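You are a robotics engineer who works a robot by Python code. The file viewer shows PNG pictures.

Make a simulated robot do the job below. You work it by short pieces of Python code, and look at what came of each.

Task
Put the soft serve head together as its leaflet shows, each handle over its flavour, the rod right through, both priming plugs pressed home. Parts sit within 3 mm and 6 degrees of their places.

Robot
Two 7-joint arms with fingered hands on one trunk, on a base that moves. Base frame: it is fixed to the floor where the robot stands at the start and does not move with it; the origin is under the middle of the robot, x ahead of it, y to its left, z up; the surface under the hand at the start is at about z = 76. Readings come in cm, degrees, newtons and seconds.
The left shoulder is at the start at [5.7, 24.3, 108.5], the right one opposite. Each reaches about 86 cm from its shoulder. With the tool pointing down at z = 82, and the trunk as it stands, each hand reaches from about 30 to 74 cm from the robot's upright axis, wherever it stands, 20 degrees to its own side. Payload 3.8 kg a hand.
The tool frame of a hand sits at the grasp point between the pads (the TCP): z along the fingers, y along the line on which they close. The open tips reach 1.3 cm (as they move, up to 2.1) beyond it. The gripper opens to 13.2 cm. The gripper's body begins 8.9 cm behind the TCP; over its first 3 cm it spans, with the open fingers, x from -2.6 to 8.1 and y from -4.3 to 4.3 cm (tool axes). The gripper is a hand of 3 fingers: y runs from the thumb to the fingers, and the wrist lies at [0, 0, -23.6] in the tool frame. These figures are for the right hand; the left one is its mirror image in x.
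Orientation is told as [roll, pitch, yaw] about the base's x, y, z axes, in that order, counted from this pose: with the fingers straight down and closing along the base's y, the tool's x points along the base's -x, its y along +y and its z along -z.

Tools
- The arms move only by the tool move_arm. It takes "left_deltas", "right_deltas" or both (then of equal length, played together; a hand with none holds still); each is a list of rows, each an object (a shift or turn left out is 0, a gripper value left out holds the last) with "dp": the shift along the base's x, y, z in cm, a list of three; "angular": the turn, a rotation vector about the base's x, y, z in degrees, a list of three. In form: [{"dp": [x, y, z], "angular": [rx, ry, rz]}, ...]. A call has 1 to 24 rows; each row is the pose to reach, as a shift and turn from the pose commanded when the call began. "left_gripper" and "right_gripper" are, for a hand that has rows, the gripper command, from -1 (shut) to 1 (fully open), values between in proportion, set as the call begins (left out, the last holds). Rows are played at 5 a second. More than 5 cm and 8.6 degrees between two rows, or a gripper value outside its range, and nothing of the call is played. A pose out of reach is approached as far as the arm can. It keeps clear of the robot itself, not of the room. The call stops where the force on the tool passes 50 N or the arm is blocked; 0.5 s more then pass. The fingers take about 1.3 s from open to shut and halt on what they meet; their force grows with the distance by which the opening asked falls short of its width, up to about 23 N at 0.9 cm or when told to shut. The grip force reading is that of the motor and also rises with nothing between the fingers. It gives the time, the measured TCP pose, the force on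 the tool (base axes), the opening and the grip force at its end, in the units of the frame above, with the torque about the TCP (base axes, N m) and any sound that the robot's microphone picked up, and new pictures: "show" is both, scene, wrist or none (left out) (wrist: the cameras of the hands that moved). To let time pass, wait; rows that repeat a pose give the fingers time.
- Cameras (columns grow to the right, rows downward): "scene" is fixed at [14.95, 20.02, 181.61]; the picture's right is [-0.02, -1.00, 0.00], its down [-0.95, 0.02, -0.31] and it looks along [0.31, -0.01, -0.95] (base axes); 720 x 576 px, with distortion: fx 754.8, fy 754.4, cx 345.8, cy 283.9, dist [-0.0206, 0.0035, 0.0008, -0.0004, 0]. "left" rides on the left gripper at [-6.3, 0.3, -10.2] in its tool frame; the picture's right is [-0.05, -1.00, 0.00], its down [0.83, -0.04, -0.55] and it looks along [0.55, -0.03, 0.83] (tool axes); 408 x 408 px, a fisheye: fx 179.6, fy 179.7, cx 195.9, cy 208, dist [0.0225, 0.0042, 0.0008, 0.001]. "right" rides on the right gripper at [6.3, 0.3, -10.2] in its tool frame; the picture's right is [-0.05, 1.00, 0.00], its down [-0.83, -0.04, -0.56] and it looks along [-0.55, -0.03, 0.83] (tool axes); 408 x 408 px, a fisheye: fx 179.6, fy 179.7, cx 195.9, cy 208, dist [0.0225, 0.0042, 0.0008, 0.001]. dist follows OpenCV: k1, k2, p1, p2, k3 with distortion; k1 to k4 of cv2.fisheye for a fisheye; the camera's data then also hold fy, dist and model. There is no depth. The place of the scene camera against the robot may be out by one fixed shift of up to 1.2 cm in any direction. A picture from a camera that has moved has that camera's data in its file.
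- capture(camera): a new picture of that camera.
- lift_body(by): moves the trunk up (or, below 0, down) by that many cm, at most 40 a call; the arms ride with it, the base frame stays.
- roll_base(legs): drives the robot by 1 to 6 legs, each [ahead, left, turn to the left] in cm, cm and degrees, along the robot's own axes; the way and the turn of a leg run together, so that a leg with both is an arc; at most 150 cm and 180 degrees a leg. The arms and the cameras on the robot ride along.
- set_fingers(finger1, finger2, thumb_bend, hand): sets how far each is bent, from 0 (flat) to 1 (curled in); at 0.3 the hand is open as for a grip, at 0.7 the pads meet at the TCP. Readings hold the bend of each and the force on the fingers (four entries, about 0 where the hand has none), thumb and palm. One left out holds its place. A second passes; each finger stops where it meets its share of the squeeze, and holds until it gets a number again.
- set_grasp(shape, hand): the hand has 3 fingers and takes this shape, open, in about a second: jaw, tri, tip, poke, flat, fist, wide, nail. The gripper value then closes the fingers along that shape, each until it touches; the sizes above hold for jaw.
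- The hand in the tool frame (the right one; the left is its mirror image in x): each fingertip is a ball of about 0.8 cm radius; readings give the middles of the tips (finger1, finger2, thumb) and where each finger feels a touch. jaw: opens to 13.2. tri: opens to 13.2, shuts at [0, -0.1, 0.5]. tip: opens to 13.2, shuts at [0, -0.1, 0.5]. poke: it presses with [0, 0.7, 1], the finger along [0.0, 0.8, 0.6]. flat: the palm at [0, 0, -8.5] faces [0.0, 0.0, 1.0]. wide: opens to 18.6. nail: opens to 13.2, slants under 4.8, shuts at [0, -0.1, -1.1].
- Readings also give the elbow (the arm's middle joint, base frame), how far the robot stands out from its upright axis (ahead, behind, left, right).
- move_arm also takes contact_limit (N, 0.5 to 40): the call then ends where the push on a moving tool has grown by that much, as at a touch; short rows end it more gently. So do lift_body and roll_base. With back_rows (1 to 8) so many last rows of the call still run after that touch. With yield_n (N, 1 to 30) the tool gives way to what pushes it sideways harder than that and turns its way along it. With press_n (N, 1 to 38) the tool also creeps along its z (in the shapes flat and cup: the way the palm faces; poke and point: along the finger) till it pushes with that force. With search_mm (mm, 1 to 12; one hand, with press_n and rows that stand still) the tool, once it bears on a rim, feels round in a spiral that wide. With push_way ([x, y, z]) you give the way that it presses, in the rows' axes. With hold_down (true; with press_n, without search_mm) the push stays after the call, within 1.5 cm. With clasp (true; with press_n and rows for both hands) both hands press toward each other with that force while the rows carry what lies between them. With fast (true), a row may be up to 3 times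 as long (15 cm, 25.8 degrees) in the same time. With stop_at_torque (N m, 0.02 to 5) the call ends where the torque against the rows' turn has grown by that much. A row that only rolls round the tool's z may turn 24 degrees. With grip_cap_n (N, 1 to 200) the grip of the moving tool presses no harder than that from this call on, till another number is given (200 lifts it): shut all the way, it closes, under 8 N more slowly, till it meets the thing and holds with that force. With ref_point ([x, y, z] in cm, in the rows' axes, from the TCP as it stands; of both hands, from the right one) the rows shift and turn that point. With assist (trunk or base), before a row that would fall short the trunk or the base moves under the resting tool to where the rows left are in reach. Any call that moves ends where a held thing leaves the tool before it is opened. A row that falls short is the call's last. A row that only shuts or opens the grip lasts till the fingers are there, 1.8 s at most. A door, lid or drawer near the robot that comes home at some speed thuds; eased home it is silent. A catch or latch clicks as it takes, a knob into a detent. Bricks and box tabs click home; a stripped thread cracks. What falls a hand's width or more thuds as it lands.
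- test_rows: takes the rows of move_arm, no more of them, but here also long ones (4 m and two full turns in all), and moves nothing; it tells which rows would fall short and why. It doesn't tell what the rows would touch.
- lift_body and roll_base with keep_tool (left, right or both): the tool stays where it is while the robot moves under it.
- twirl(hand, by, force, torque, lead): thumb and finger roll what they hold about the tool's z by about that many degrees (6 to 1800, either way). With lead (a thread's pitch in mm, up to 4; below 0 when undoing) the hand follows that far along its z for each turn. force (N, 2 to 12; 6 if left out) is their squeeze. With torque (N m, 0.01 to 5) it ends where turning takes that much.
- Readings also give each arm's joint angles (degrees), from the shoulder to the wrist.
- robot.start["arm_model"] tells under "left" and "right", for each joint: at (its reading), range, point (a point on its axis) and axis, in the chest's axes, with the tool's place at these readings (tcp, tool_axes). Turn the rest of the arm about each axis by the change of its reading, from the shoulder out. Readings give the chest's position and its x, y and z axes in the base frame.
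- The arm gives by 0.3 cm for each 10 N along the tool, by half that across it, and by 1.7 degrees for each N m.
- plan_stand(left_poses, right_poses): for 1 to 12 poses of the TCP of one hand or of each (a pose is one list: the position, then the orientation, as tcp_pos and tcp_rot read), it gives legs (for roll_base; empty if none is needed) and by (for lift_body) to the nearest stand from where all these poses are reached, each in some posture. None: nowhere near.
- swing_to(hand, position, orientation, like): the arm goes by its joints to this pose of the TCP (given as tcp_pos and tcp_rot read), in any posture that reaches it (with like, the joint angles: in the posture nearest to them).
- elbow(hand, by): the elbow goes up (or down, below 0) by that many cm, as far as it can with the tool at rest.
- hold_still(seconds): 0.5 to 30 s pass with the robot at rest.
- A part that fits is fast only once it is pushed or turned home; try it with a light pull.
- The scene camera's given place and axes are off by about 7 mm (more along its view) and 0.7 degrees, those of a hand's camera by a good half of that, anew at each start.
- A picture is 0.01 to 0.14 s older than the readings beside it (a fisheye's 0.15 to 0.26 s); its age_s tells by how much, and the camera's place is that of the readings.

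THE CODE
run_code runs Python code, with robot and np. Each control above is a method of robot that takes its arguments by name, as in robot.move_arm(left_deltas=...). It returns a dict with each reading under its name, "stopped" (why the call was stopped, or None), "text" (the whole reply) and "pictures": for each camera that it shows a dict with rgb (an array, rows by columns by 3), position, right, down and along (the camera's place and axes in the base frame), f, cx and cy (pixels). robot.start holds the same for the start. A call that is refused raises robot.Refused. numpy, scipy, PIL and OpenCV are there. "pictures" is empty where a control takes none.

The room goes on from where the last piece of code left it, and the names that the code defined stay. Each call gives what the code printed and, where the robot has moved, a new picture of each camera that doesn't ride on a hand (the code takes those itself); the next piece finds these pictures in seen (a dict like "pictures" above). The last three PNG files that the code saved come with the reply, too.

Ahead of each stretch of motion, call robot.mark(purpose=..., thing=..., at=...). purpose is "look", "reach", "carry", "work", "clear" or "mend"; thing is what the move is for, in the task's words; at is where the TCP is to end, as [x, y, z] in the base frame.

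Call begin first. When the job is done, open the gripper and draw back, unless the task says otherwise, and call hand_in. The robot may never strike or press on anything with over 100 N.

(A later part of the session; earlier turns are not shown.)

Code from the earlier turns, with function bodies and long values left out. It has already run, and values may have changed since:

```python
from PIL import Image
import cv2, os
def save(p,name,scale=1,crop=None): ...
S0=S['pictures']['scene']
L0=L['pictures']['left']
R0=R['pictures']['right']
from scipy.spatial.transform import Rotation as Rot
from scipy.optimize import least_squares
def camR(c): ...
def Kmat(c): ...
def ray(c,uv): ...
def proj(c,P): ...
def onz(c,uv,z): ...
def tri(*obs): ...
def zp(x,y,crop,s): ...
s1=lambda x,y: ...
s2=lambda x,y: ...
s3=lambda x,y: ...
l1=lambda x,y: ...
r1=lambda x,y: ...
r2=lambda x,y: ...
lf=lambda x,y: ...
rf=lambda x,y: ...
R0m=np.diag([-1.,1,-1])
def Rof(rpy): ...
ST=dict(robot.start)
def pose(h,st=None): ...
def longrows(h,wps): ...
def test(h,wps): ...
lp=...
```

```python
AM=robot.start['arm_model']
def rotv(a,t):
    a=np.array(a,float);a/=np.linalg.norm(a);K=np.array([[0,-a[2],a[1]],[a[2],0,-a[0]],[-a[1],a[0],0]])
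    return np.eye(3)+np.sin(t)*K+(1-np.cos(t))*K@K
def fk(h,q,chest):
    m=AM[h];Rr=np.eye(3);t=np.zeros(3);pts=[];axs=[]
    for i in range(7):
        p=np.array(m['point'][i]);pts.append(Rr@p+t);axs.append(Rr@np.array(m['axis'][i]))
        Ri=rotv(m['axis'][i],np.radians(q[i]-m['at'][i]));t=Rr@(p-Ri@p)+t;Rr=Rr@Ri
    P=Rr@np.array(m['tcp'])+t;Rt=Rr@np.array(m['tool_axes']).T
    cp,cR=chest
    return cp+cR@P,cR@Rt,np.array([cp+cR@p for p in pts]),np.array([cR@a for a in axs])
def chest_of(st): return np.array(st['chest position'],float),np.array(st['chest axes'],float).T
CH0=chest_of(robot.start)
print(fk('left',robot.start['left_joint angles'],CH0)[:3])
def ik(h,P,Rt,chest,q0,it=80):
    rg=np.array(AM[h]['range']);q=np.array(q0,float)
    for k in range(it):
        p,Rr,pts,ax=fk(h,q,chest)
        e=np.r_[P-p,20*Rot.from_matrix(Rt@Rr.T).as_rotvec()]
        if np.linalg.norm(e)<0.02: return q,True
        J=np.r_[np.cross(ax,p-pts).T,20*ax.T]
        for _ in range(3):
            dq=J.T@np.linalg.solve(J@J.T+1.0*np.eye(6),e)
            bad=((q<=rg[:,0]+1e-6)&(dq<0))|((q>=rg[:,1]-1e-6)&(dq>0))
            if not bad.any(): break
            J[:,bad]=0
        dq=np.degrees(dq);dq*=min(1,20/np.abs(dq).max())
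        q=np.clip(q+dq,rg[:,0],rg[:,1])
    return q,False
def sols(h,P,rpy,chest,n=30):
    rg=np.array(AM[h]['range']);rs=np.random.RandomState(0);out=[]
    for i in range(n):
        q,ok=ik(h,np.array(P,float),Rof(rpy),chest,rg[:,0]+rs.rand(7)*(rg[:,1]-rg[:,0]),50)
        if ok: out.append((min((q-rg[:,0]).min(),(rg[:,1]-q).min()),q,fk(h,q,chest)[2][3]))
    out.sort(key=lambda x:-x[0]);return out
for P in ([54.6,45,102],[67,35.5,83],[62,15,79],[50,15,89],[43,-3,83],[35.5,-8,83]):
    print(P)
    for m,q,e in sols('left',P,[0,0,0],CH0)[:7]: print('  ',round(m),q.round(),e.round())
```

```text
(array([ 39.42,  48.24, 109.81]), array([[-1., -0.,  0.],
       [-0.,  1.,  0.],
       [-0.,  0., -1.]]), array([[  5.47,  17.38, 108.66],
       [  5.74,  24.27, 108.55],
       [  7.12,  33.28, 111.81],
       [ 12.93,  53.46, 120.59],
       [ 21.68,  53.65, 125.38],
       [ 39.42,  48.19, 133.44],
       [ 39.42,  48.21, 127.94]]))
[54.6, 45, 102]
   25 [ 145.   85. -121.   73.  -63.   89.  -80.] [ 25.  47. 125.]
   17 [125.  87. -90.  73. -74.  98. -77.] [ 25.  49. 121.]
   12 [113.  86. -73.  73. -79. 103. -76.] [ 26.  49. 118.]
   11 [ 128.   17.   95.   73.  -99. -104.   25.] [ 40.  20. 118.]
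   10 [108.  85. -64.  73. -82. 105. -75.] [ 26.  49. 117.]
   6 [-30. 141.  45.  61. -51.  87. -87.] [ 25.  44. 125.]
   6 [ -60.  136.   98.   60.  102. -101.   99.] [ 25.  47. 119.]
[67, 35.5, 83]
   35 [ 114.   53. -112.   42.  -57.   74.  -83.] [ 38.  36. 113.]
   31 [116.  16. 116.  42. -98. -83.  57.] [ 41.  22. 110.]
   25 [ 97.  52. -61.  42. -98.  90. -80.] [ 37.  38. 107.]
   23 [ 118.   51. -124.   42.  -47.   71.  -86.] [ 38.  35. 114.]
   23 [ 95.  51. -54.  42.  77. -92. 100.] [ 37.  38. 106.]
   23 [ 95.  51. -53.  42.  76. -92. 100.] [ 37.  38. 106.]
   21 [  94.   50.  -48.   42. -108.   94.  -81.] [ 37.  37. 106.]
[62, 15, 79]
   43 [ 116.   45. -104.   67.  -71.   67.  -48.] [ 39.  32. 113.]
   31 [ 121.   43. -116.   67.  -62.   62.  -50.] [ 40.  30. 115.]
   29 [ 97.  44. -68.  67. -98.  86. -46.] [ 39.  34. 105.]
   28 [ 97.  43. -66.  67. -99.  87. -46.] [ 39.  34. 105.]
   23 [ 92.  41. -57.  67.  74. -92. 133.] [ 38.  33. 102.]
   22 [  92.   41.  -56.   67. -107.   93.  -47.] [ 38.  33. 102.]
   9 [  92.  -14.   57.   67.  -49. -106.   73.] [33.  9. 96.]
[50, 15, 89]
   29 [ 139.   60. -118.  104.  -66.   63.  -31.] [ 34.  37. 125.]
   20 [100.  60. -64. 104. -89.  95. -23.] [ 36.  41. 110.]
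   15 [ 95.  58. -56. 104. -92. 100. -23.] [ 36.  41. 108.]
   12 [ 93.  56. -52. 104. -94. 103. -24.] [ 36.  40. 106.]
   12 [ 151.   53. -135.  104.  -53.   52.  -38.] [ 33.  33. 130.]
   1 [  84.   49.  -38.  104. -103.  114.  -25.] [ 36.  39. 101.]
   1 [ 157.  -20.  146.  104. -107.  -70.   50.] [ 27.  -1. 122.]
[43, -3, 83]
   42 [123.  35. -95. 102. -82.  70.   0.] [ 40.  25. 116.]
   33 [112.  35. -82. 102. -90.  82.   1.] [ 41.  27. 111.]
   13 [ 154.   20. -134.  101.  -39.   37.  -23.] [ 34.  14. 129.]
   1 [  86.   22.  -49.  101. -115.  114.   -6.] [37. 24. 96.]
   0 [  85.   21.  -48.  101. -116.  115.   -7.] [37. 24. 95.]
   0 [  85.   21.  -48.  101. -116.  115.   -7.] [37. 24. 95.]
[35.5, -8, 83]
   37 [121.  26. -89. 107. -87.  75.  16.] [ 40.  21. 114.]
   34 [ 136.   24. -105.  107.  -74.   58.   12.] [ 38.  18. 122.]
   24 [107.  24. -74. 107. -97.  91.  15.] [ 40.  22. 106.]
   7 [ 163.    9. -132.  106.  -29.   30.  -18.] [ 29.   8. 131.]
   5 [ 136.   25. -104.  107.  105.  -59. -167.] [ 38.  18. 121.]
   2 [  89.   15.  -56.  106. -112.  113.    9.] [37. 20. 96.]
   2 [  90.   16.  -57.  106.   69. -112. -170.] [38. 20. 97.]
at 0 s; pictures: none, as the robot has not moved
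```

```python
q0=np.array(robot.start['left_joint angles'])
for P in ([43.5,44.3,97],[43.9,44.1,83.3]):
  for m,q,e in sols('left',P,[0,0,0],CH0,40)[:10]: print('  ',round(m),q.round(),e.round())
  print()
q1,ok=ik('left',np.array([43.5,44.3,98]),Rof([0,0,0]),CH0,[125,90,-90,90,-70,90,-65]);print(q1,ok)
for s in np.linspace(0,1,11):
    p,Rr,pts,ax=fk('left',q0+(q1-q0)*s,CH0);print(p,Rr[:,2],pts[3])
print(tri(s2(657,78),rf(580,604)), onz(*rf(585,853),100), onz(*rf(585,853),95),onz(*rf(585,853),90), onz(S0,(407,0),100),onz(S0,(407,0),90))
print(tri((S0,np.array([383,71])),rf(590,716)))
```

```text
28 [  3. 119.  21. 100. 116. -83. 110.] [ 15.  52. 123.]
   28 [  3. 119.  21. 100. -64.  83. -70.] [ 15.  52. 123.]
   28 [  4. 119.  21. 100. -64.  83. -70.] [ 15.  52. 123.]
   28 [-18. 115.  46.  99. 111. -87. 112.] [ 15.  53. 121.]
   27 [-19. 115.  47.  98. 111. -88. 112.] [ 15.  53. 121.]
   27 [ 136.    9.  106.  106. -107.  -88.    5.] [ 38.  15. 121.]
   26 [  8. 121.  15. 100. -62.  81. -71.] [ 15.  51. 124.]
   21 [ 80. 106. -46. 105. -74.  94. -65.] [ 15.  54. 118.]
   20 [ 69. 105. -34. 104. 106. -95. 115.] [ 16.  54. 117.]
   20 [ 150.  107. -122.  105.  -74.   89.  -67.] [ 15.  53. 121.]

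   36 [ 71. 101. -58. 108.  97. -74. 117.] [ 17.  54. 115.]
   25 [ 39.  89. -14. 106.  88. -90. 117.] [ 16.  55. 107.]
   24 [ 38.  87. -12. 106. -94.  91. -63.] [ 16.  55. 106.]
   23 [ 129.  101. -124.  107.  101.  -65.  115.] [ 18.  53. 119.]
   22 [-44. 121.  49. 100. 107. -63. 113.] [ 18.  52. 120.]
   18 [-22. 129.  19. 101. 118. -54. 108.] [ 19.  49. 123.]
   17 [ 134.  101. -130.  107.  101.  -63.  115.] [ 18.  53. 120.]
   17 [-20. 130.  17. 102. -60.  52. -73.] [ 20.  49. 124.]
   14 [  36.   78.   -2.  106. -100.  101.  -64.] [ 16.  54. 102.]
   11 [ 139.  100. -136.  107.  -78.   62.  -65.] [ 18.  53. 120.]

[124.04 107.13 -91.84 105.14 -73.25  92.06 -66.26] True
[ 39.42  48.24 109.81] [ 0.  0. -1.] [ 12.93  53.46 120.59]
[ 39.92  48.5  108.59] [ 0.01  0.01 -1.  ] [ 12.89  53.62 120.31]
[ 40.44  48.63 107.31] [ 0.01  0.01 -1.  ] [ 12.94  53.76 120.  ]
[ 40.98  48.59 106.  ] [ 0.01  0.01 -1.  ] [ 13.09  53.88 119.71]
[ 41.53  48.38 104.69] [ 0.01  0.01 -1.  ] [ 13.31  53.97 119.46]
[ 42.06  47.99 103.41] [ 0.01  0.01 -1.  ] [ 13.61  54.02 119.26]
[ 42.54  47.44 102.18] [ 0.01  0.01 -1.  ] [ 13.95  54.03 119.15]
[ 42.96  46.75 101.01] [ 0.01  0.   -1.  ] [ 14.3   53.99 119.13]
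[43.27 45.97 99.92] [ 0.01 -0.   -1.  ] [ 14.65  53.91 119.22]
[43.46 45.13 98.92] [ 0. -0. -1.] [ 14.95  53.8  119.42]
[43.5 44.3 98. ] [ 0.  0. -1.] [ 15.17  53.67 119.71]
(array([69.73, 11.24, 77.1 ]), [array([-0.8,  0.7]), array([-0.4,  0.4])]) [ 96.05  11.72 100.  ] [116.25  14.61  95.  ] [136.46  17.49  90.  ] [ 80.38  10.67 100.  ] [88.39  9.53 90.  ]
(array([78.7 , 12.6 , 87.13]), [array([ 4.5, -2.5]), array([ 2.1, -1.2])])
at 0 s; pictures: none, as the robot has not moved
```

```python
PICS={'S0':dict(S0,kind='scene'),}
def addpic(name,h,pic=None):
    if pic is None: pic=robot.capture(camera=h)['pictures'][h]
    pic=dict(pic);pic['kind']=h
    if h!='scene': pic['tcp']=pose(h)
    PICS[name]=pic;return pic
L0=addpic('L0','left',L0);R0=addpic('R0','right',R0)
def upd(r):
    for k,v in r.items():
        if k not in('pictures',): ST[k]=v
    return r
def brief(r,h='left'):
    print('stopped',r.get('stopped'),'| t',r.get('t'))
    for k in ('tcp_pos','tcp_rot','wrist_force','torque','grip_width','gripper_force','finger forces','fingertips','joint angles'): print(' ',k,r.get(h+'_'+k))
    known=set(robot.start.keys())
    for l in r['text'].split('\n'):
        if l.split(':')[0] not in known: print('  >',l)
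robot.mark(purpose='reach',thing='piston (near the head)',at=[43.9,44.1,83.3])
r=upd(robot.swing_to(hand='left',position=[43.5,44.3,98],orientation=[0,0,0],like=[124,107,-92,105,-73,92,-66]));brief(r)
print(r['chest position'],r['chest axes'],r['robot x, y, heading'])
L1=addpic('L1','left');save(L1,'l.png',2.5);save(L1,'l2.png',5,(90,0,320,200))
```

```text
stopped None | t 4.1
  tcp_pos [43.55, 44.32, 98.01]
  tcp_rot [0.0, 0.0, 0.1]
  wrist_force [0.1, 0.6, -0.2]
  torque [0.02, -0.03, 0.02]
  grip_width 13.19
  gripper_force 0.2
  finger forces [0.0, 0.0, 0.0, 0.0, 0.0, 0.0]
  fingertips [[-1.18, 7.38, 0.55], [1.18, 7.49, 0.51], [0.02, -7.46, 0.43]]
  joint angles [105.6, 106.6, -72.9, 104.7, -73.1, 92.9, -66.0]
[3.41, 0.08, 109.61] [[0.9113, 0.0, -0.4117], [0.0, 1.0, -0.0001], [0.4117, 0.0001, 0.9113]] [0.27, -0.26, 0.0]
at 4 s; pictures: scene, l.png, l2.png
```

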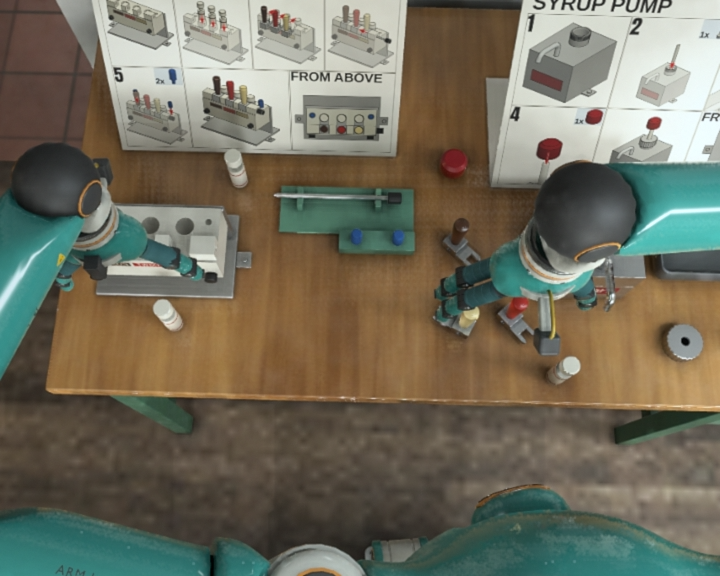

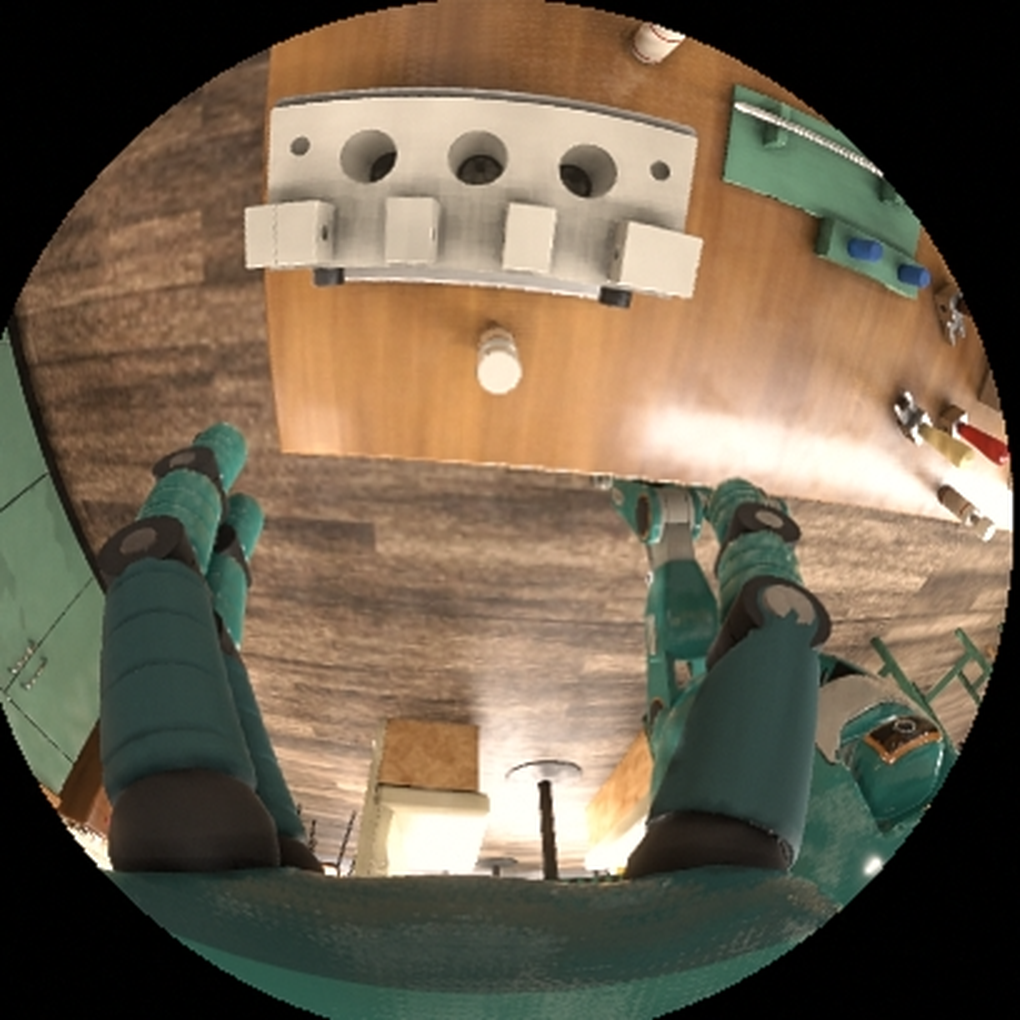

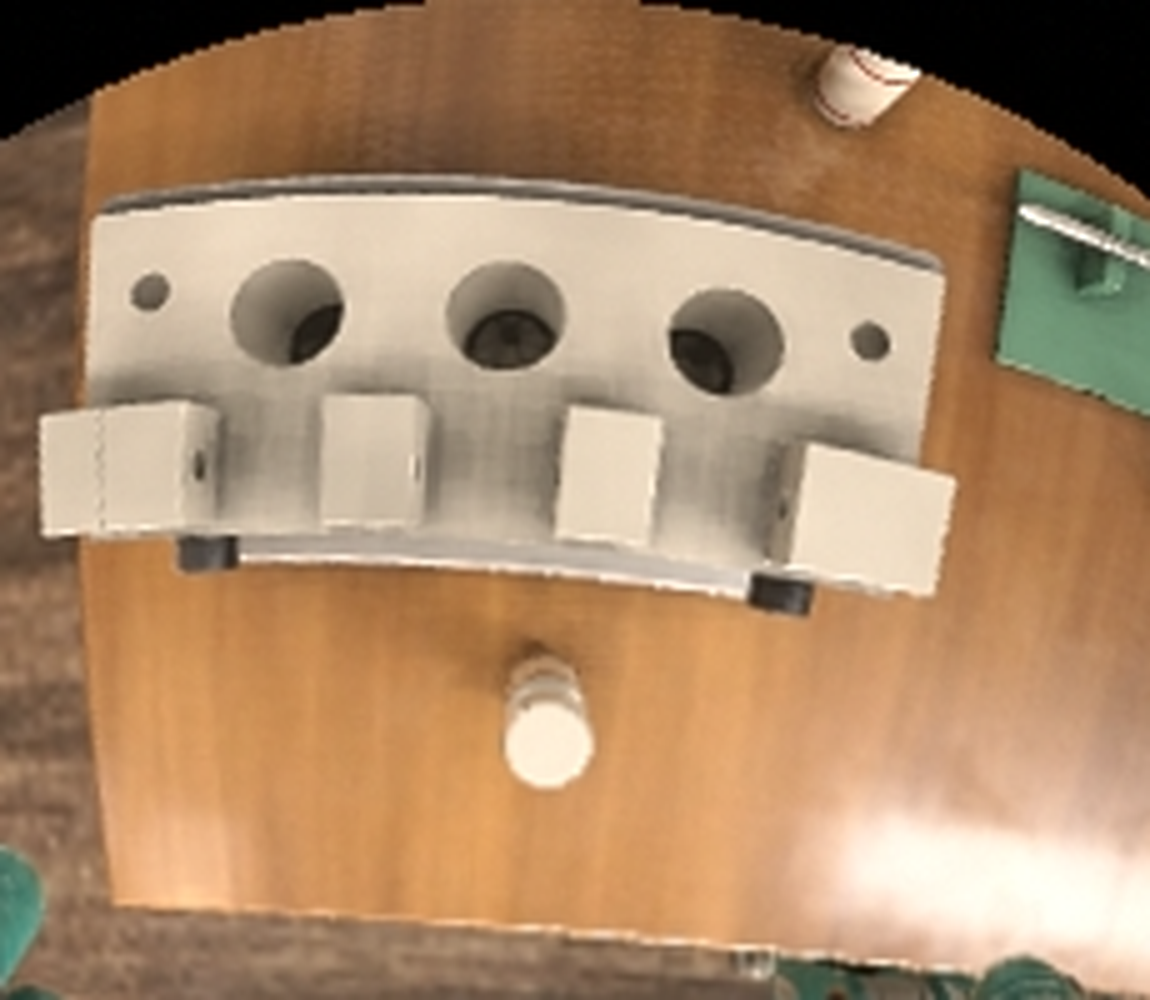

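```python
OBS=[]  # (pic, name, uv, sigma)
def ob(pic,crop,s,sig=0.4,**kw):
    global OBS
    for n,(x,y) in kw.items():
        OBS=[o for o in OBS if not(o[0]==pic and o[1]==n)]
        OBS.append((pic,n,zp(x,y,crop,s),sig))
ob('L1',(90,0),5,h1=(287,313),h2=(506,316),h3=(726,342),pl=(150,292),pr=(870,342),TBL=(98,215),TBR=(944,274),
   l0BL=(42,412),l0BR=(184,401),l0FL=(45,537),l0FR=(183,533),l1BL=(323,395),l1BR=(416,395),l1FL=(321,524),l1FR=(415,526),
   l2BL=(570,405),l2BR=(663,415),l2FL=(559,534),l2FR=(652,544),l3BL=(806,443),l3BR=(955,477),l3FL=(790,569),l3FR=(936,596),r0R=(200,465),pA=(549,743),tabc=(115,903),trayBL=(1021,171),trayFL=(998,360),rodtip=(1021,210))
ob('L0',(140,10),7,h1=(347,295),h2=(547,315),h3=(741,347),pl=(214,261),pr=(868,347),TBL=(158,186),TBR=(933,287),
   l0BL=(124,354),l0BR=(274,357),l0FL=(120,466),l0FR=(270,474),l1BL=(400,366),l1BR=(483,372),l1FL=(393,482),l1FR=(476,489),
   l2BL=(612,390),l2BR=(693,401),l2FL=(600,502),l2FR=(682,514),l3BL=(816,428),l3BR=(945,460),l3FL=(800,537),l3FR=(930,565),pA=(559,724),plateFR=(785,629),trayBL=(1022,187),trayFL=(998,388))
ob('L0',(0,0),2.5,0.8,tabc=(356,366),plug1=(824,210),plug2=(866,232),rodtip=(714,105),knob=(864,170))
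ob('L1',(0,0),2.5,0.8,plug1=(874,252),plug2=(921,278))
ob('S0',(60,135),5,h1=(280,447),h2=(451,451),h3=(624,456),pl=(166,420),pr=(742,434),TBL=(122,351),TBR=(808,368),l0BL=(69,489),l0BR=(195,492),
   l1BL=(301,495),l1BR=(370,497),l1FL=(290,583),l1FR=(360,586),l2BL=(478,499),l2BR=(546,501),l2FL=(469,589),l2FR=(538,591),l3BL=(654,504),l3BR=(775,507),l3FL=(645,594),l3FR=(767,597),
   pA=(508,863),plateFR=(865,812),r1R=(375,555),r2R=(552,560))
ob('S0',(265,140),5,plug1=(458,465),plug2=(668,472),rodtip=(45,276),knob=(648,290),trayBL=(82,230),trayFL=(71,458),brown=(982,425),trayFR=(748,550))
ob('S0',(420,230),6,0.6,pC=(910,812),red=(600,440),yel=(312,497))
ob('S0',(0,0),1,0.8,tabc=(46,391))
ob('R0',(280,140),8,0.6,h1=(703,603),h2=(630,610),h3=(545,614),pl=(745,612),pr=(474,628),pA=(648,265),plateFR=(307,268),r3R=(512,539),r2R=(633,537),r1R=(717,533),r0R=(790,535),TBR=(410,680))
ob('R0',(110,110),8,0.6,pC=(122,210),brown=(737,880),red=(420,525),yel=(697,463))
ob('R0',(0,0),2.5,0.8,plug1=(650,521),plug2=(592,523),knob=(588,563),tabc=(957,345))
HP=dict(x=54.6,y=45.4,z=87.3,yaw=-2.5,s=4.7,up=0.7,vp=7.9,ub=2.8,hw=9.3,uf=-5,ul=-2.6,hl=2.4,g=1.4,ur=-3.8,hr=1.2)
def headloc(H):
    s,g,hw=H['s'],H['g'],H['hw'];M=dict(h1=(0,s,0),h2=(0,0,0),h3=(0,-s,0),pl=(H['up'],H['vp'],0),pr=(H['up'],-H['vp'],0),TBL=(H['ub'],hw,0),TBR=(H['ub'],-hw,0),TFL=(H['uf'],hw,0),TFR=(H['uf'],-hw,0))
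    for i,(a,b) in enumerate([(hw,s+g),(s-g,g),(-g,-s+g),(-s-g,-hw)]):
        for nu,u in(('B',H['ul']),('F',H['uf'])):
            for nv,v in(('L',a),('R',b)):
                M[f'l{i}{nu}{nv}']=(u,v,H['hl']);M[f'b{i}{nu}{nv}']=(u,v,0)
        M[f'r{i}L']=(H['ur'],a,H['hr']);M[f'r{i}R']=(H['ur'],b,H['hr'])
    return M
def H2W(p,H=None):
    H=H or HP;return np.array(p,float)@rotv([0,0,1],np.radians(H['yaw'])).T+[H['x'],H['y'],H['z']]
def W2H(p,H=None):
    H=H or HP;return (np.array(p,float)-[H['x'],H['y'],H['z']])@rotv([0,0,1],np.radians(H['yaw']))
CD={k:np.zeros(6) for k in('scene','left','right')};PD={}
def cam(pic,cd=None,pd=None):
    if isinstance(pic,str): pd=PD.get(pic) if pd is None else pd;pic=PICS[pic]
    d=(CD[pic['kind']] if cd is None else cd)
    if pd is not None: d=d+pd
    Rc=camR(pic);c=dict(pic);c['position']=pic['position']+Rc.T@d[:3]
    Rn=Rot.from_rotvec(np.radians(d[3:])).as_matrix().T@Rc;c['right'],c['down'],c['along']=Rn;return c
PT={};PRIOR={}
def BA(verbose=True):
    global HP
    M=headloc(HP);cnt={}
    for o in OBS: cnt.setdefault(o[1],[]).append(o)
    free=[n for n in cnt if n not in M and (len(cnt[n])>1 or n in PRIOR)]
    for n in free:
        if n not in PT: PT[n]=tri(*[(cam(o[0]),o[2]) for o in cnt[n]])[0] if len(cnt[n])>1 else np.array(PRIOR[n][0],float)
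    obs=[o for o in OBS if o[1] in M or o[1] in free];pics=sorted({o[0] for o in obs});hp=[p for p in pics if PICS[p]['kind']!='scene']
    keys=list(HP);x0=np.r_[[HP[k] for k in keys],CD['scene'],CD['left'],CD['right'],np.concatenate([PD.get(p,np.zeros(6)) for p in hp]),np.concatenate([PT[n] for n in free])]
    byp={p:[o for o in obs if o[0]==p] for p in pics}
    def un(x):
        H=dict(zip(keys,x[:len(keys)]));i=len(keys);cd=dict(zip(('scene','left','right'),x[i:i+18].reshape(3,6)));i+=18
        pd=dict(zip(hp,x[i:i+6*len(hp)].reshape(-1,6)));i+=6*len(hp);return H,cd,pd,dict(zip(free,x[i:].reshape(-1,3)))
    def res(x,det=False):
        H,cd,pd,pt=un(x);M=headloc(H);W=dict(zip(M,H2W(list(M.values()),H)));W.update(pt);out=[];dd=[]
        for p in pics:
            c=cam(PICS[p],cd[PICS[p]['kind']],pd.get(p));e=proj(c,[W[o[1]] for o in byp[p]])-np.array([o[2] for o in byp[p]])
            if det: dd+=[(p,o[1],ee) for o,ee in zip(byp[p],e)]
            out.append((e/np.array([o[3] for o in byp[p]])[:,None]).ravel())
        if det: return dd
        out+=[cd['scene']/[.4,.4,.7,.45,.45,.45],cd['left']/[.25,.25,.25,.25,.25,.25],cd['right']/[.25,.25,.25,.25,.25,.25]]+[pd[p]/[.03,.03,.03,.07,.07,.07] for p in hp]
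        for n in PRIOR:
            if n in W: out.append((W[n]-PRIOR[n][0])/PRIOR[n][1])
        return np.concatenate(out)
    r=least_squares(res,x0,loss='soft_l1',f_scale=2);H,cd,pd,pt=un(r.x);HP=H;CD.update(cd);PD.update(pd);PT.update(pt)
    sd=np.sqrt(np.diag(np.linalg.pinv(r.jac.T@r.jac)))
    if verbose:
        print({k:(round(v,2),round(s,2)) for (k,v),s in zip(HP.items(),sd)});print(CD,sd[len(keys)+6:len(keys)+12])
        dd=res(r.x,True);print('rms',np.sqrt(np.mean([d[2]**2 for d in dd])),[(p,n,e.round(1).tolist()) for p,n,e in dd if np.abs(e).max()>1.0])
        print({n:PT[n].round(2).tolist() for n in free})
BA()
```

```text
{'x': (np.float64(54.11), np.float64(0.22)), 'y': (np.float64(45.16), np.float64(0.24)), 'z': (np.float64(87.71), np.float64(0.25)), 'yaw': (np.float64(-1.87), np.float64(0.19)), 's': (np.float64(4.61), np.float64(0.02)), 'up': (np.float64(0.71), np.float64(0.03)), 'vp': (np.float64(7.74), np.float64(0.04)), 'ub': (np.float64(2.74), np.float64(0.03)), 'hw': (np.float64(9.2), np.float64(0.05)), 'uf': (np.float64(-4.74), np.float64(0.03)), 'ul': (np.float64(-2.15), np.float64(0.03)), 'hl': (np.float64(2.19), np.float64(0.06)), 'g': (np.float64(1.4), np.float64(0.01)), 'ur': (np.float64(-3.44), np.float64(0.04)), 'hr': (np.float64(1.16), np.float64(0.08))}
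{'scene': array([-0.01, -0.27,  0.32, -0.16,  0.19, -0.73]), 'left': array([ 0.3 , -0.04, -0.02, -0.15, -0.02,  0.06]), 'right': array([ 0.28, -0.15, -0.11, -0.09,  0.1 , -0.08])} [0.24 0.2  0.2  0.17 0.16 0.17]
rms 0.3398560870119653 [('L0', 'l0FR', [-1.1, -0.7]), ('L1', 'l0FR', [0.2, -1.2]), ('R0', 'plug1', [-0.5, 1.1])]
{'pA': [43.63, 43.69, 84.34], 'tabc': [34.12, 61.44, 75.34], 'trayBL': [65.04, 28.66, 76.58], 'trayFL': [57.56, 28.87, 76.54], 'rodtip': [62.61, 29.57, 78.61], 'plateFR': [47.43, 35.42, 76.36], 'plug1': [55.75, 17.42, 80.27], 'plug2': [55.54, 11.37, 80.16], 'knob': [62.07, 11.63, 78.51], 'brown': [55.54, 2.8, 83.65], 'pC': [35.37, -10.51, 84.17], 'red': [43.91, -4.4, 84.2], 'yel': [42.44, 2.32, 84.91]}
at 4 s; pictures: none, as the robot has not moved
```

```python
from PIL import ImageDraw
def view(pic,name,crop,s,pts=(),lines=(),grid=False,gain=1,gamma=1):
    c=cam(pic);a=np.clip((c['rgb']/255.)**gamma*gain*255,0,255).astype(np.uint8)
    im=Image.fromarray(a).crop(crop);im=im.resize((int(im.width*s),int(im.height*s)),Image.BICUBIC);d=ImageDraw.Draw(im)
    f=lambda P:(proj(c,P)-crop[:2]+.5)*s-.5
    for P in pts:
        x,y=f(P);d.line([x-4,y,x+4,y],fill=(255,0,255));d.line([x,y-4,x,y+4],fill=(255,0,255))
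    for Ln in lines:
        q=f(np.array(Ln));d.line([tuple(t) for t in q],fill=(0,90,255),width=1)
    if name: im.save(name)
    return im
def circ(C,r,n=(0,0,1)):
    n=np.array(n,float);n/=np.linalg.norm(n);a=np.cross(n,[.3,.8,.1]);a/=np.linalg.norm(a);b=np.cross(n,a);t=np.linspace(0,2*np.pi,40)[:,None]
    return np.array(C)+r*(a*np.cos(t)+b*np.sin(t))
def ball(pic,C,r): return circ(C,r,np.array(C)-cam(pic)['position'])
def seg(a,b): return np.linspace(a,b,12)
def side(ims,name):
    W=sum(i.width for i in ims);Hh=max(i.height for i in ims);o=Image.new('RGB',(W,Hh));x=0
    for i in ims:o.paste(i,(x,0));x+=i.width
    o.save(name)
p,Rt=pose('left');tips=[p+Rt@np.array(t) for t in ST['left_fingertips']]
side([view('L1',None,(55,160,125,240),8,tips,[ball('L1',t,.8) for t in tips],gamma=.7),view('L1',None,(265,170,335,250),8,tips,[ball('L1',t,.8) for t in tips],gamma=.7)],'l.png')
A=PT['pA'];ln=[circ([A[0],A[1],z],1.2) for z in (A[2],A[2]-2,A[2]-4,75.8)]
side([view('L1',None,(180,120,220,165),10,[],ln[:1]+ln[-1:]),view('S0',None,(145,290,190,340),9,[],ln[:1]+ln[-1:]),view('R0',None,(332,150,372,185),11,[],ln[:1]+ln[-1:])],'l2.png')
view('L1','l3.png',(90,20,290,130),6,[],[circ(H2W(headloc(HP)[n]),1.25) for n in('h1','h2','h3')]+[circ(H2W(headloc(HP)[n]),.45) for n in('pl','pr')]+[circ(H2W([0,0,-5.5]),1.25)])
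```

```text
at 4 s; pictures: l.png, l2.png, l3.png
```

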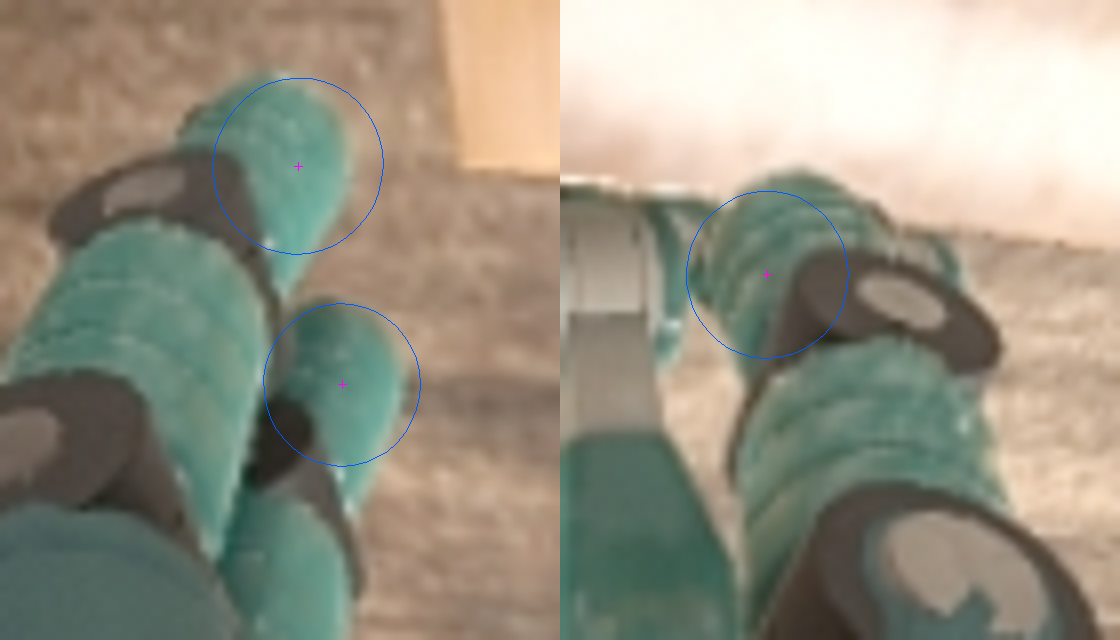

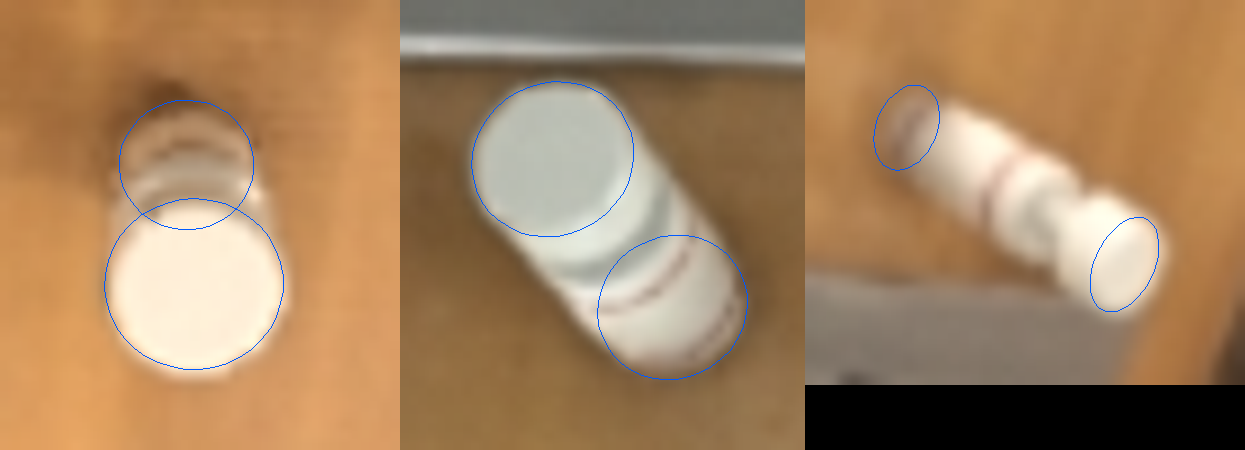

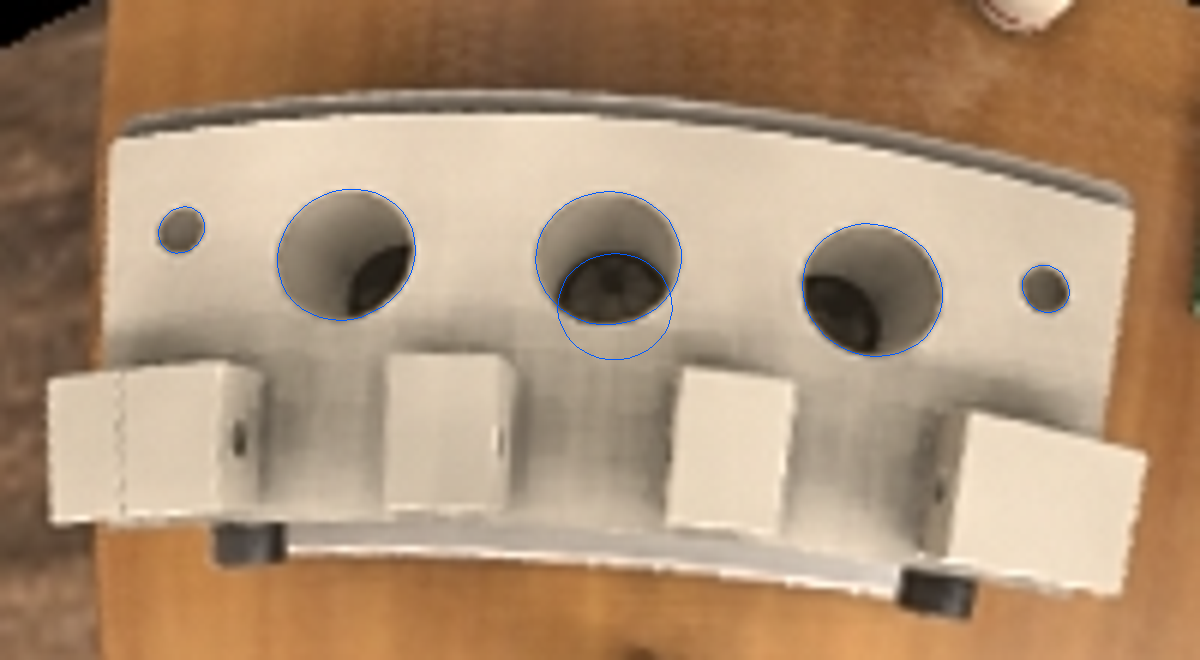

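```python
from scipy.spatial.transform import Slerp
def yawof(h='left'): return ST[h+'_tcp_rot'][2]
def path(h,wps,blend=3.0,step=4.0,astep=7.5,n=None,ease=True):
    """wps: list of (pos, rpy) ; rpy interpolated linearly (yaw may run beyond 180)"""
    p0,Rc=pose(h);e0=np.array(ST[h+'_tcp_rot'],float)
    W=[np.r_[p0,e0]]+[np.r_[np.array(p,float),np.array(e if np.ndim(e) else [0,0,e],float)] for p,e in wps]
    if 'YAW' in globals() and h=='left': W[0][5]+=360*round((YAW-W[0][5])/360)
    met=lambda d:np.maximum(np.linalg.norm(d[...,:3],axis=-1)/step,np.linalg.norm(d[...,3:],axis=-1)/astep)
    D=[W[0]]
    for i in range(1,len(W)-1):
        a,b,c=W[i-1],W[i],W[i+1];la=np.linalg.norm((b-a)[:3]);lc=np.linalg.norm((c-b)[:3])
        pa=b+(a-b)*min(.5,blend/max(la,1e-6));pc=b+(c-b)*min(.5,blend/max(lc,1e-6))
        for t in np.linspace(0,1,15): D.append((1-t)**2*pa+2*t*(1-t)*b+t*t*pc)
    D.append(W[-1]);D=np.array(D);s=np.r_[0,np.cumsum(met(np.diff(D,axis=0))+1e-9)]
    if n is None: n=int(np.ceil(s[-1]))+(2 if ease else 0);n=max(n,1)
    w=np.ones(n)
    if ease and n>=3:
        w[0]=.5;w[-1]=.35
        if n>=5: w[-2]=.75
    u=np.cumsum(w)/w.sum()*s[-1];Q=np.stack([np.interp(u,s,D[:,k]) for k in range(6)],1)
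    rows=[{'dp':[float(v) for v in q[:3]-p0],'angular':[float(v) for v in Rot.from_matrix(Rof(q[3:])@Rc.T).as_rotvec(degrees=True)]} for q in Q]
    return rows,Q
YAW=0.
def go(wps,grip=None,n=None,blend=3.0,step=4.0,astep=7.5,ease=True,quiet=False,**kw):
    global YAW
    rows,Q=path('left',wps,blend,step,astep,n,ease)
    assert len(rows)<=24,len(rows)
    if grip is not None: kw['left_gripper']=grip
    r=upd(robot.move_arm(left_deltas=rows,**kw));y=ST['left_tcp_rot'][2];YAW=y+360*round((Q[-1][5]-y)/360)
    if not quiet: brief(r)
    return r
def gval(w): return float(w/13.2*2-1)
rr,_=path('right',[([32,-36,106],0)]);lr,_=path('left',[([43.65,43.6,88.5],0)],n=len(rr))
print(robot.test_rows(left_deltas=lr,right_deltas=rr)['text'])
```

```text
every row is in reach
left fingertips at the last pose, as now bent (base frame): [[44.8, 51.0, 88.0], [42.4, 51.0, 88.0], [43.6, 36.1, 88.1]]
right fingertips at the last pose, as now bent (base frame): [[30.8, -28.7, 105.6], [33.2, -28.7, 105.6], [32.1, -43.6, 105.7]]
at 4 s; pictures: scene
```

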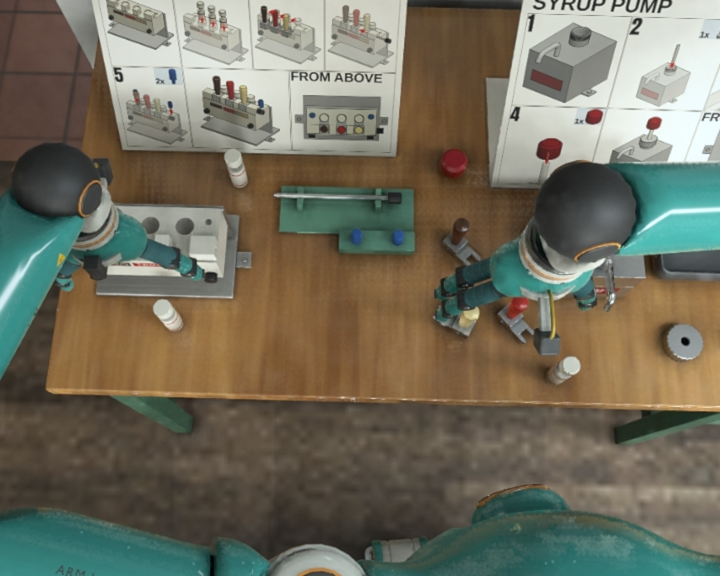

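```python
r=upd(robot.move_arm(left_deltas=lr,right_deltas=rr,left_gripper=gval(5.0)));brief(r)
L2=addpic('L2','left');S1=addpic('S1','scene');R1=addpic('R1','right')
save(L2,'l.png',2.5);save(S1,'s.png',5,(425,205,645,400));save(R1,'r.png',2.5)
```

```text
stopped None | t 6.9
  tcp_pos [43.6, 43.46, 88.47]
  tcp_rot [0.0, 0.0, 0.1]
  wrist_force [0.1, 0.1, 0.6]
  torque [0.01, -0.01, -0.02]
  grip_width 5.06
  gripper_force 0.0
  finger forces [0.1, 0.1, 0.1, 0.0, 0.0, 0.1]
  fingertips [[-1.2, 3.22, 0.52], [1.21, 3.3, 0.55], [0.0, -3.36, 0.36]]
  joint angles [96.0, 104.9, -77.8, 109.2, -78.3, 78.0, -63.5]
  > left joints allow a turn about the tool's z of: [100.0, -230.0]
  > right joints allow a turn about the tool's z of: [220.0, -120.0]
at 7 s; pictures: scene, l.png, s.png, r.png
```

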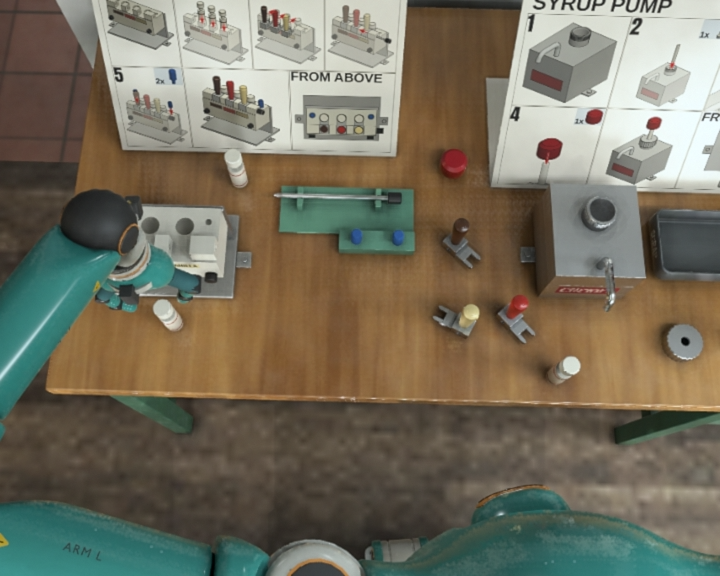

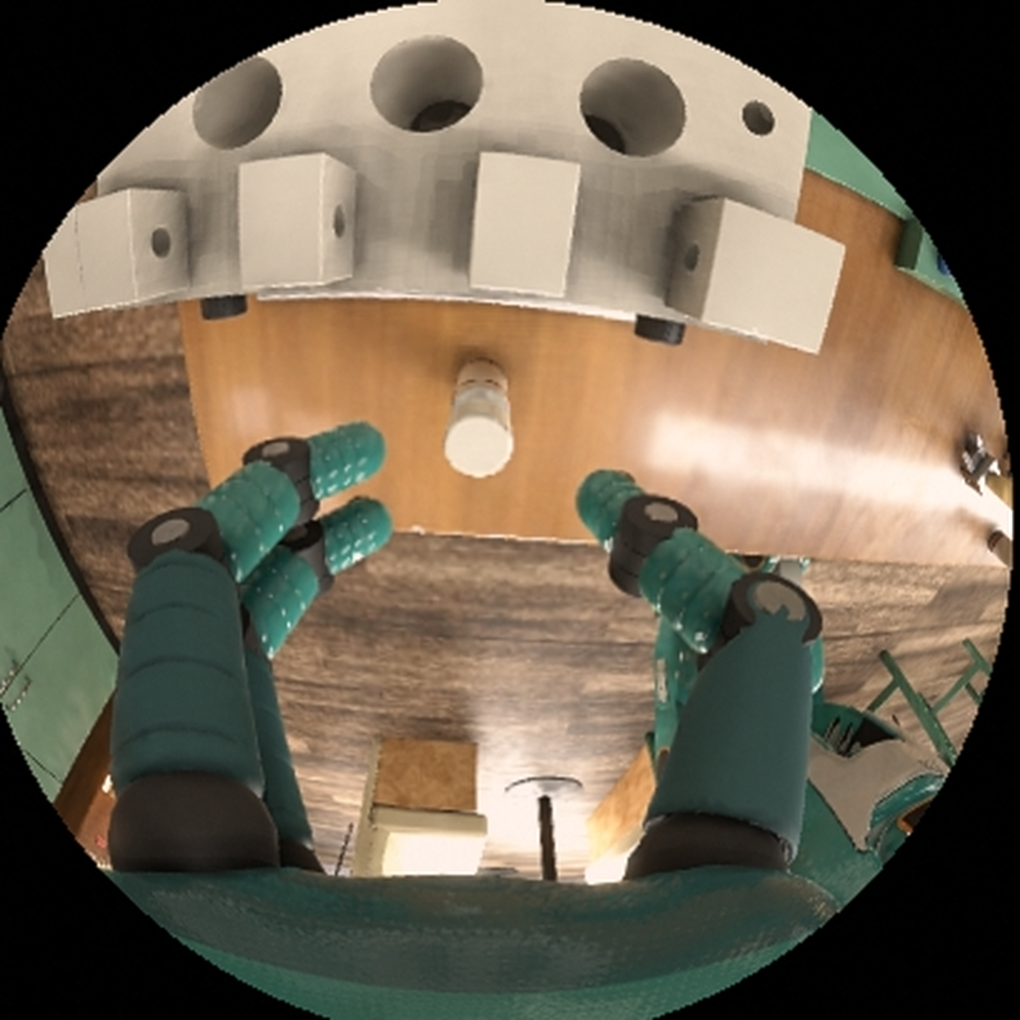

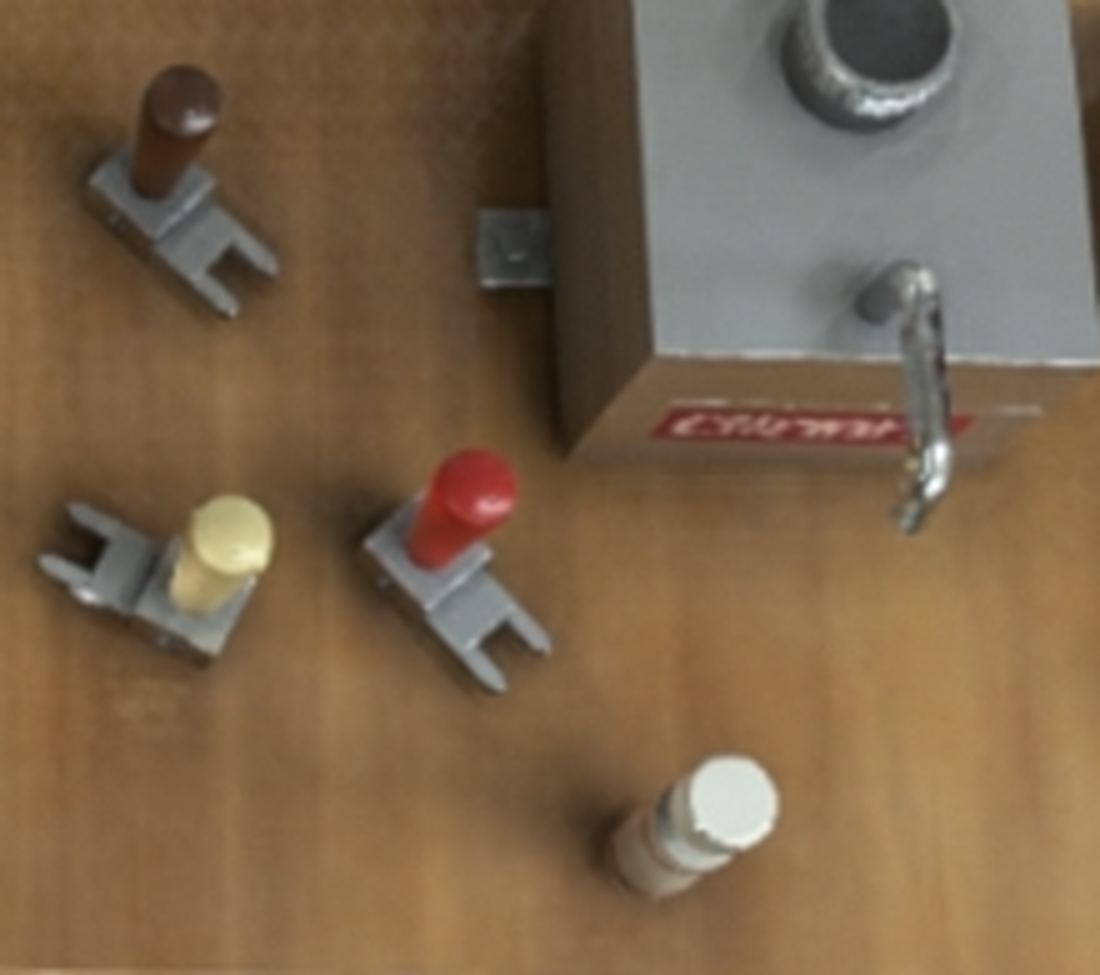

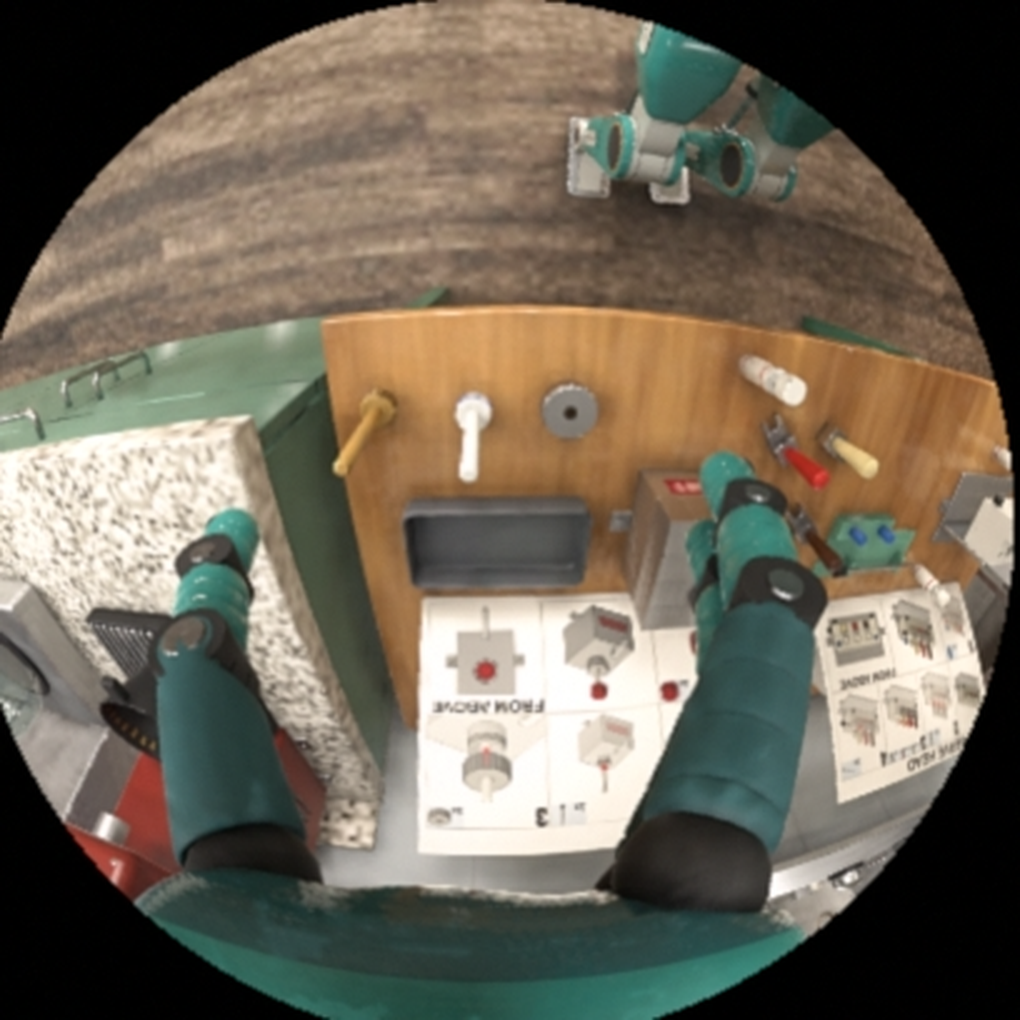

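```python
def headlines():
    M=headloc(HP);W=lambda n:H2W(M[n]);ln=[circ(W(n),1.25) for n in('h1','h2','h3')]+[circ(W(n),.43) for n in('pl','pr')]
    for i in range(4):
        c=[f'l{i}BL',f'l{i}BR',f'l{i}FR',f'l{i}FL']
        ln+=[seg(W(c[k]),W(c[(k+1)%4])) for k in range(4)]
    ln+=[seg(W('TBL'),W('TBR')),seg(W('TBR'),W('TFR')),seg(W('TFR'),W('TFL')),seg(W('TFL'),W('TBL'))]
    return ln
view('L2','l.png',(10,0,200,140),6,gamma=1.5);view('L2','l2.png',(170,0,350,150),6,gamma=1.5)
p,Rt=pose('left');tips=[p+Rt@np.array(t) for t in ST['left_fingertips']]
view('L2','l3.png',(110,130,280,240),7,tips,[ball('L2',t,.8) for t in tips]+[circ(PT['pA'],1.2)])
```

```text
at 7 s; pictures: l.png, l2.png, l3.png
```

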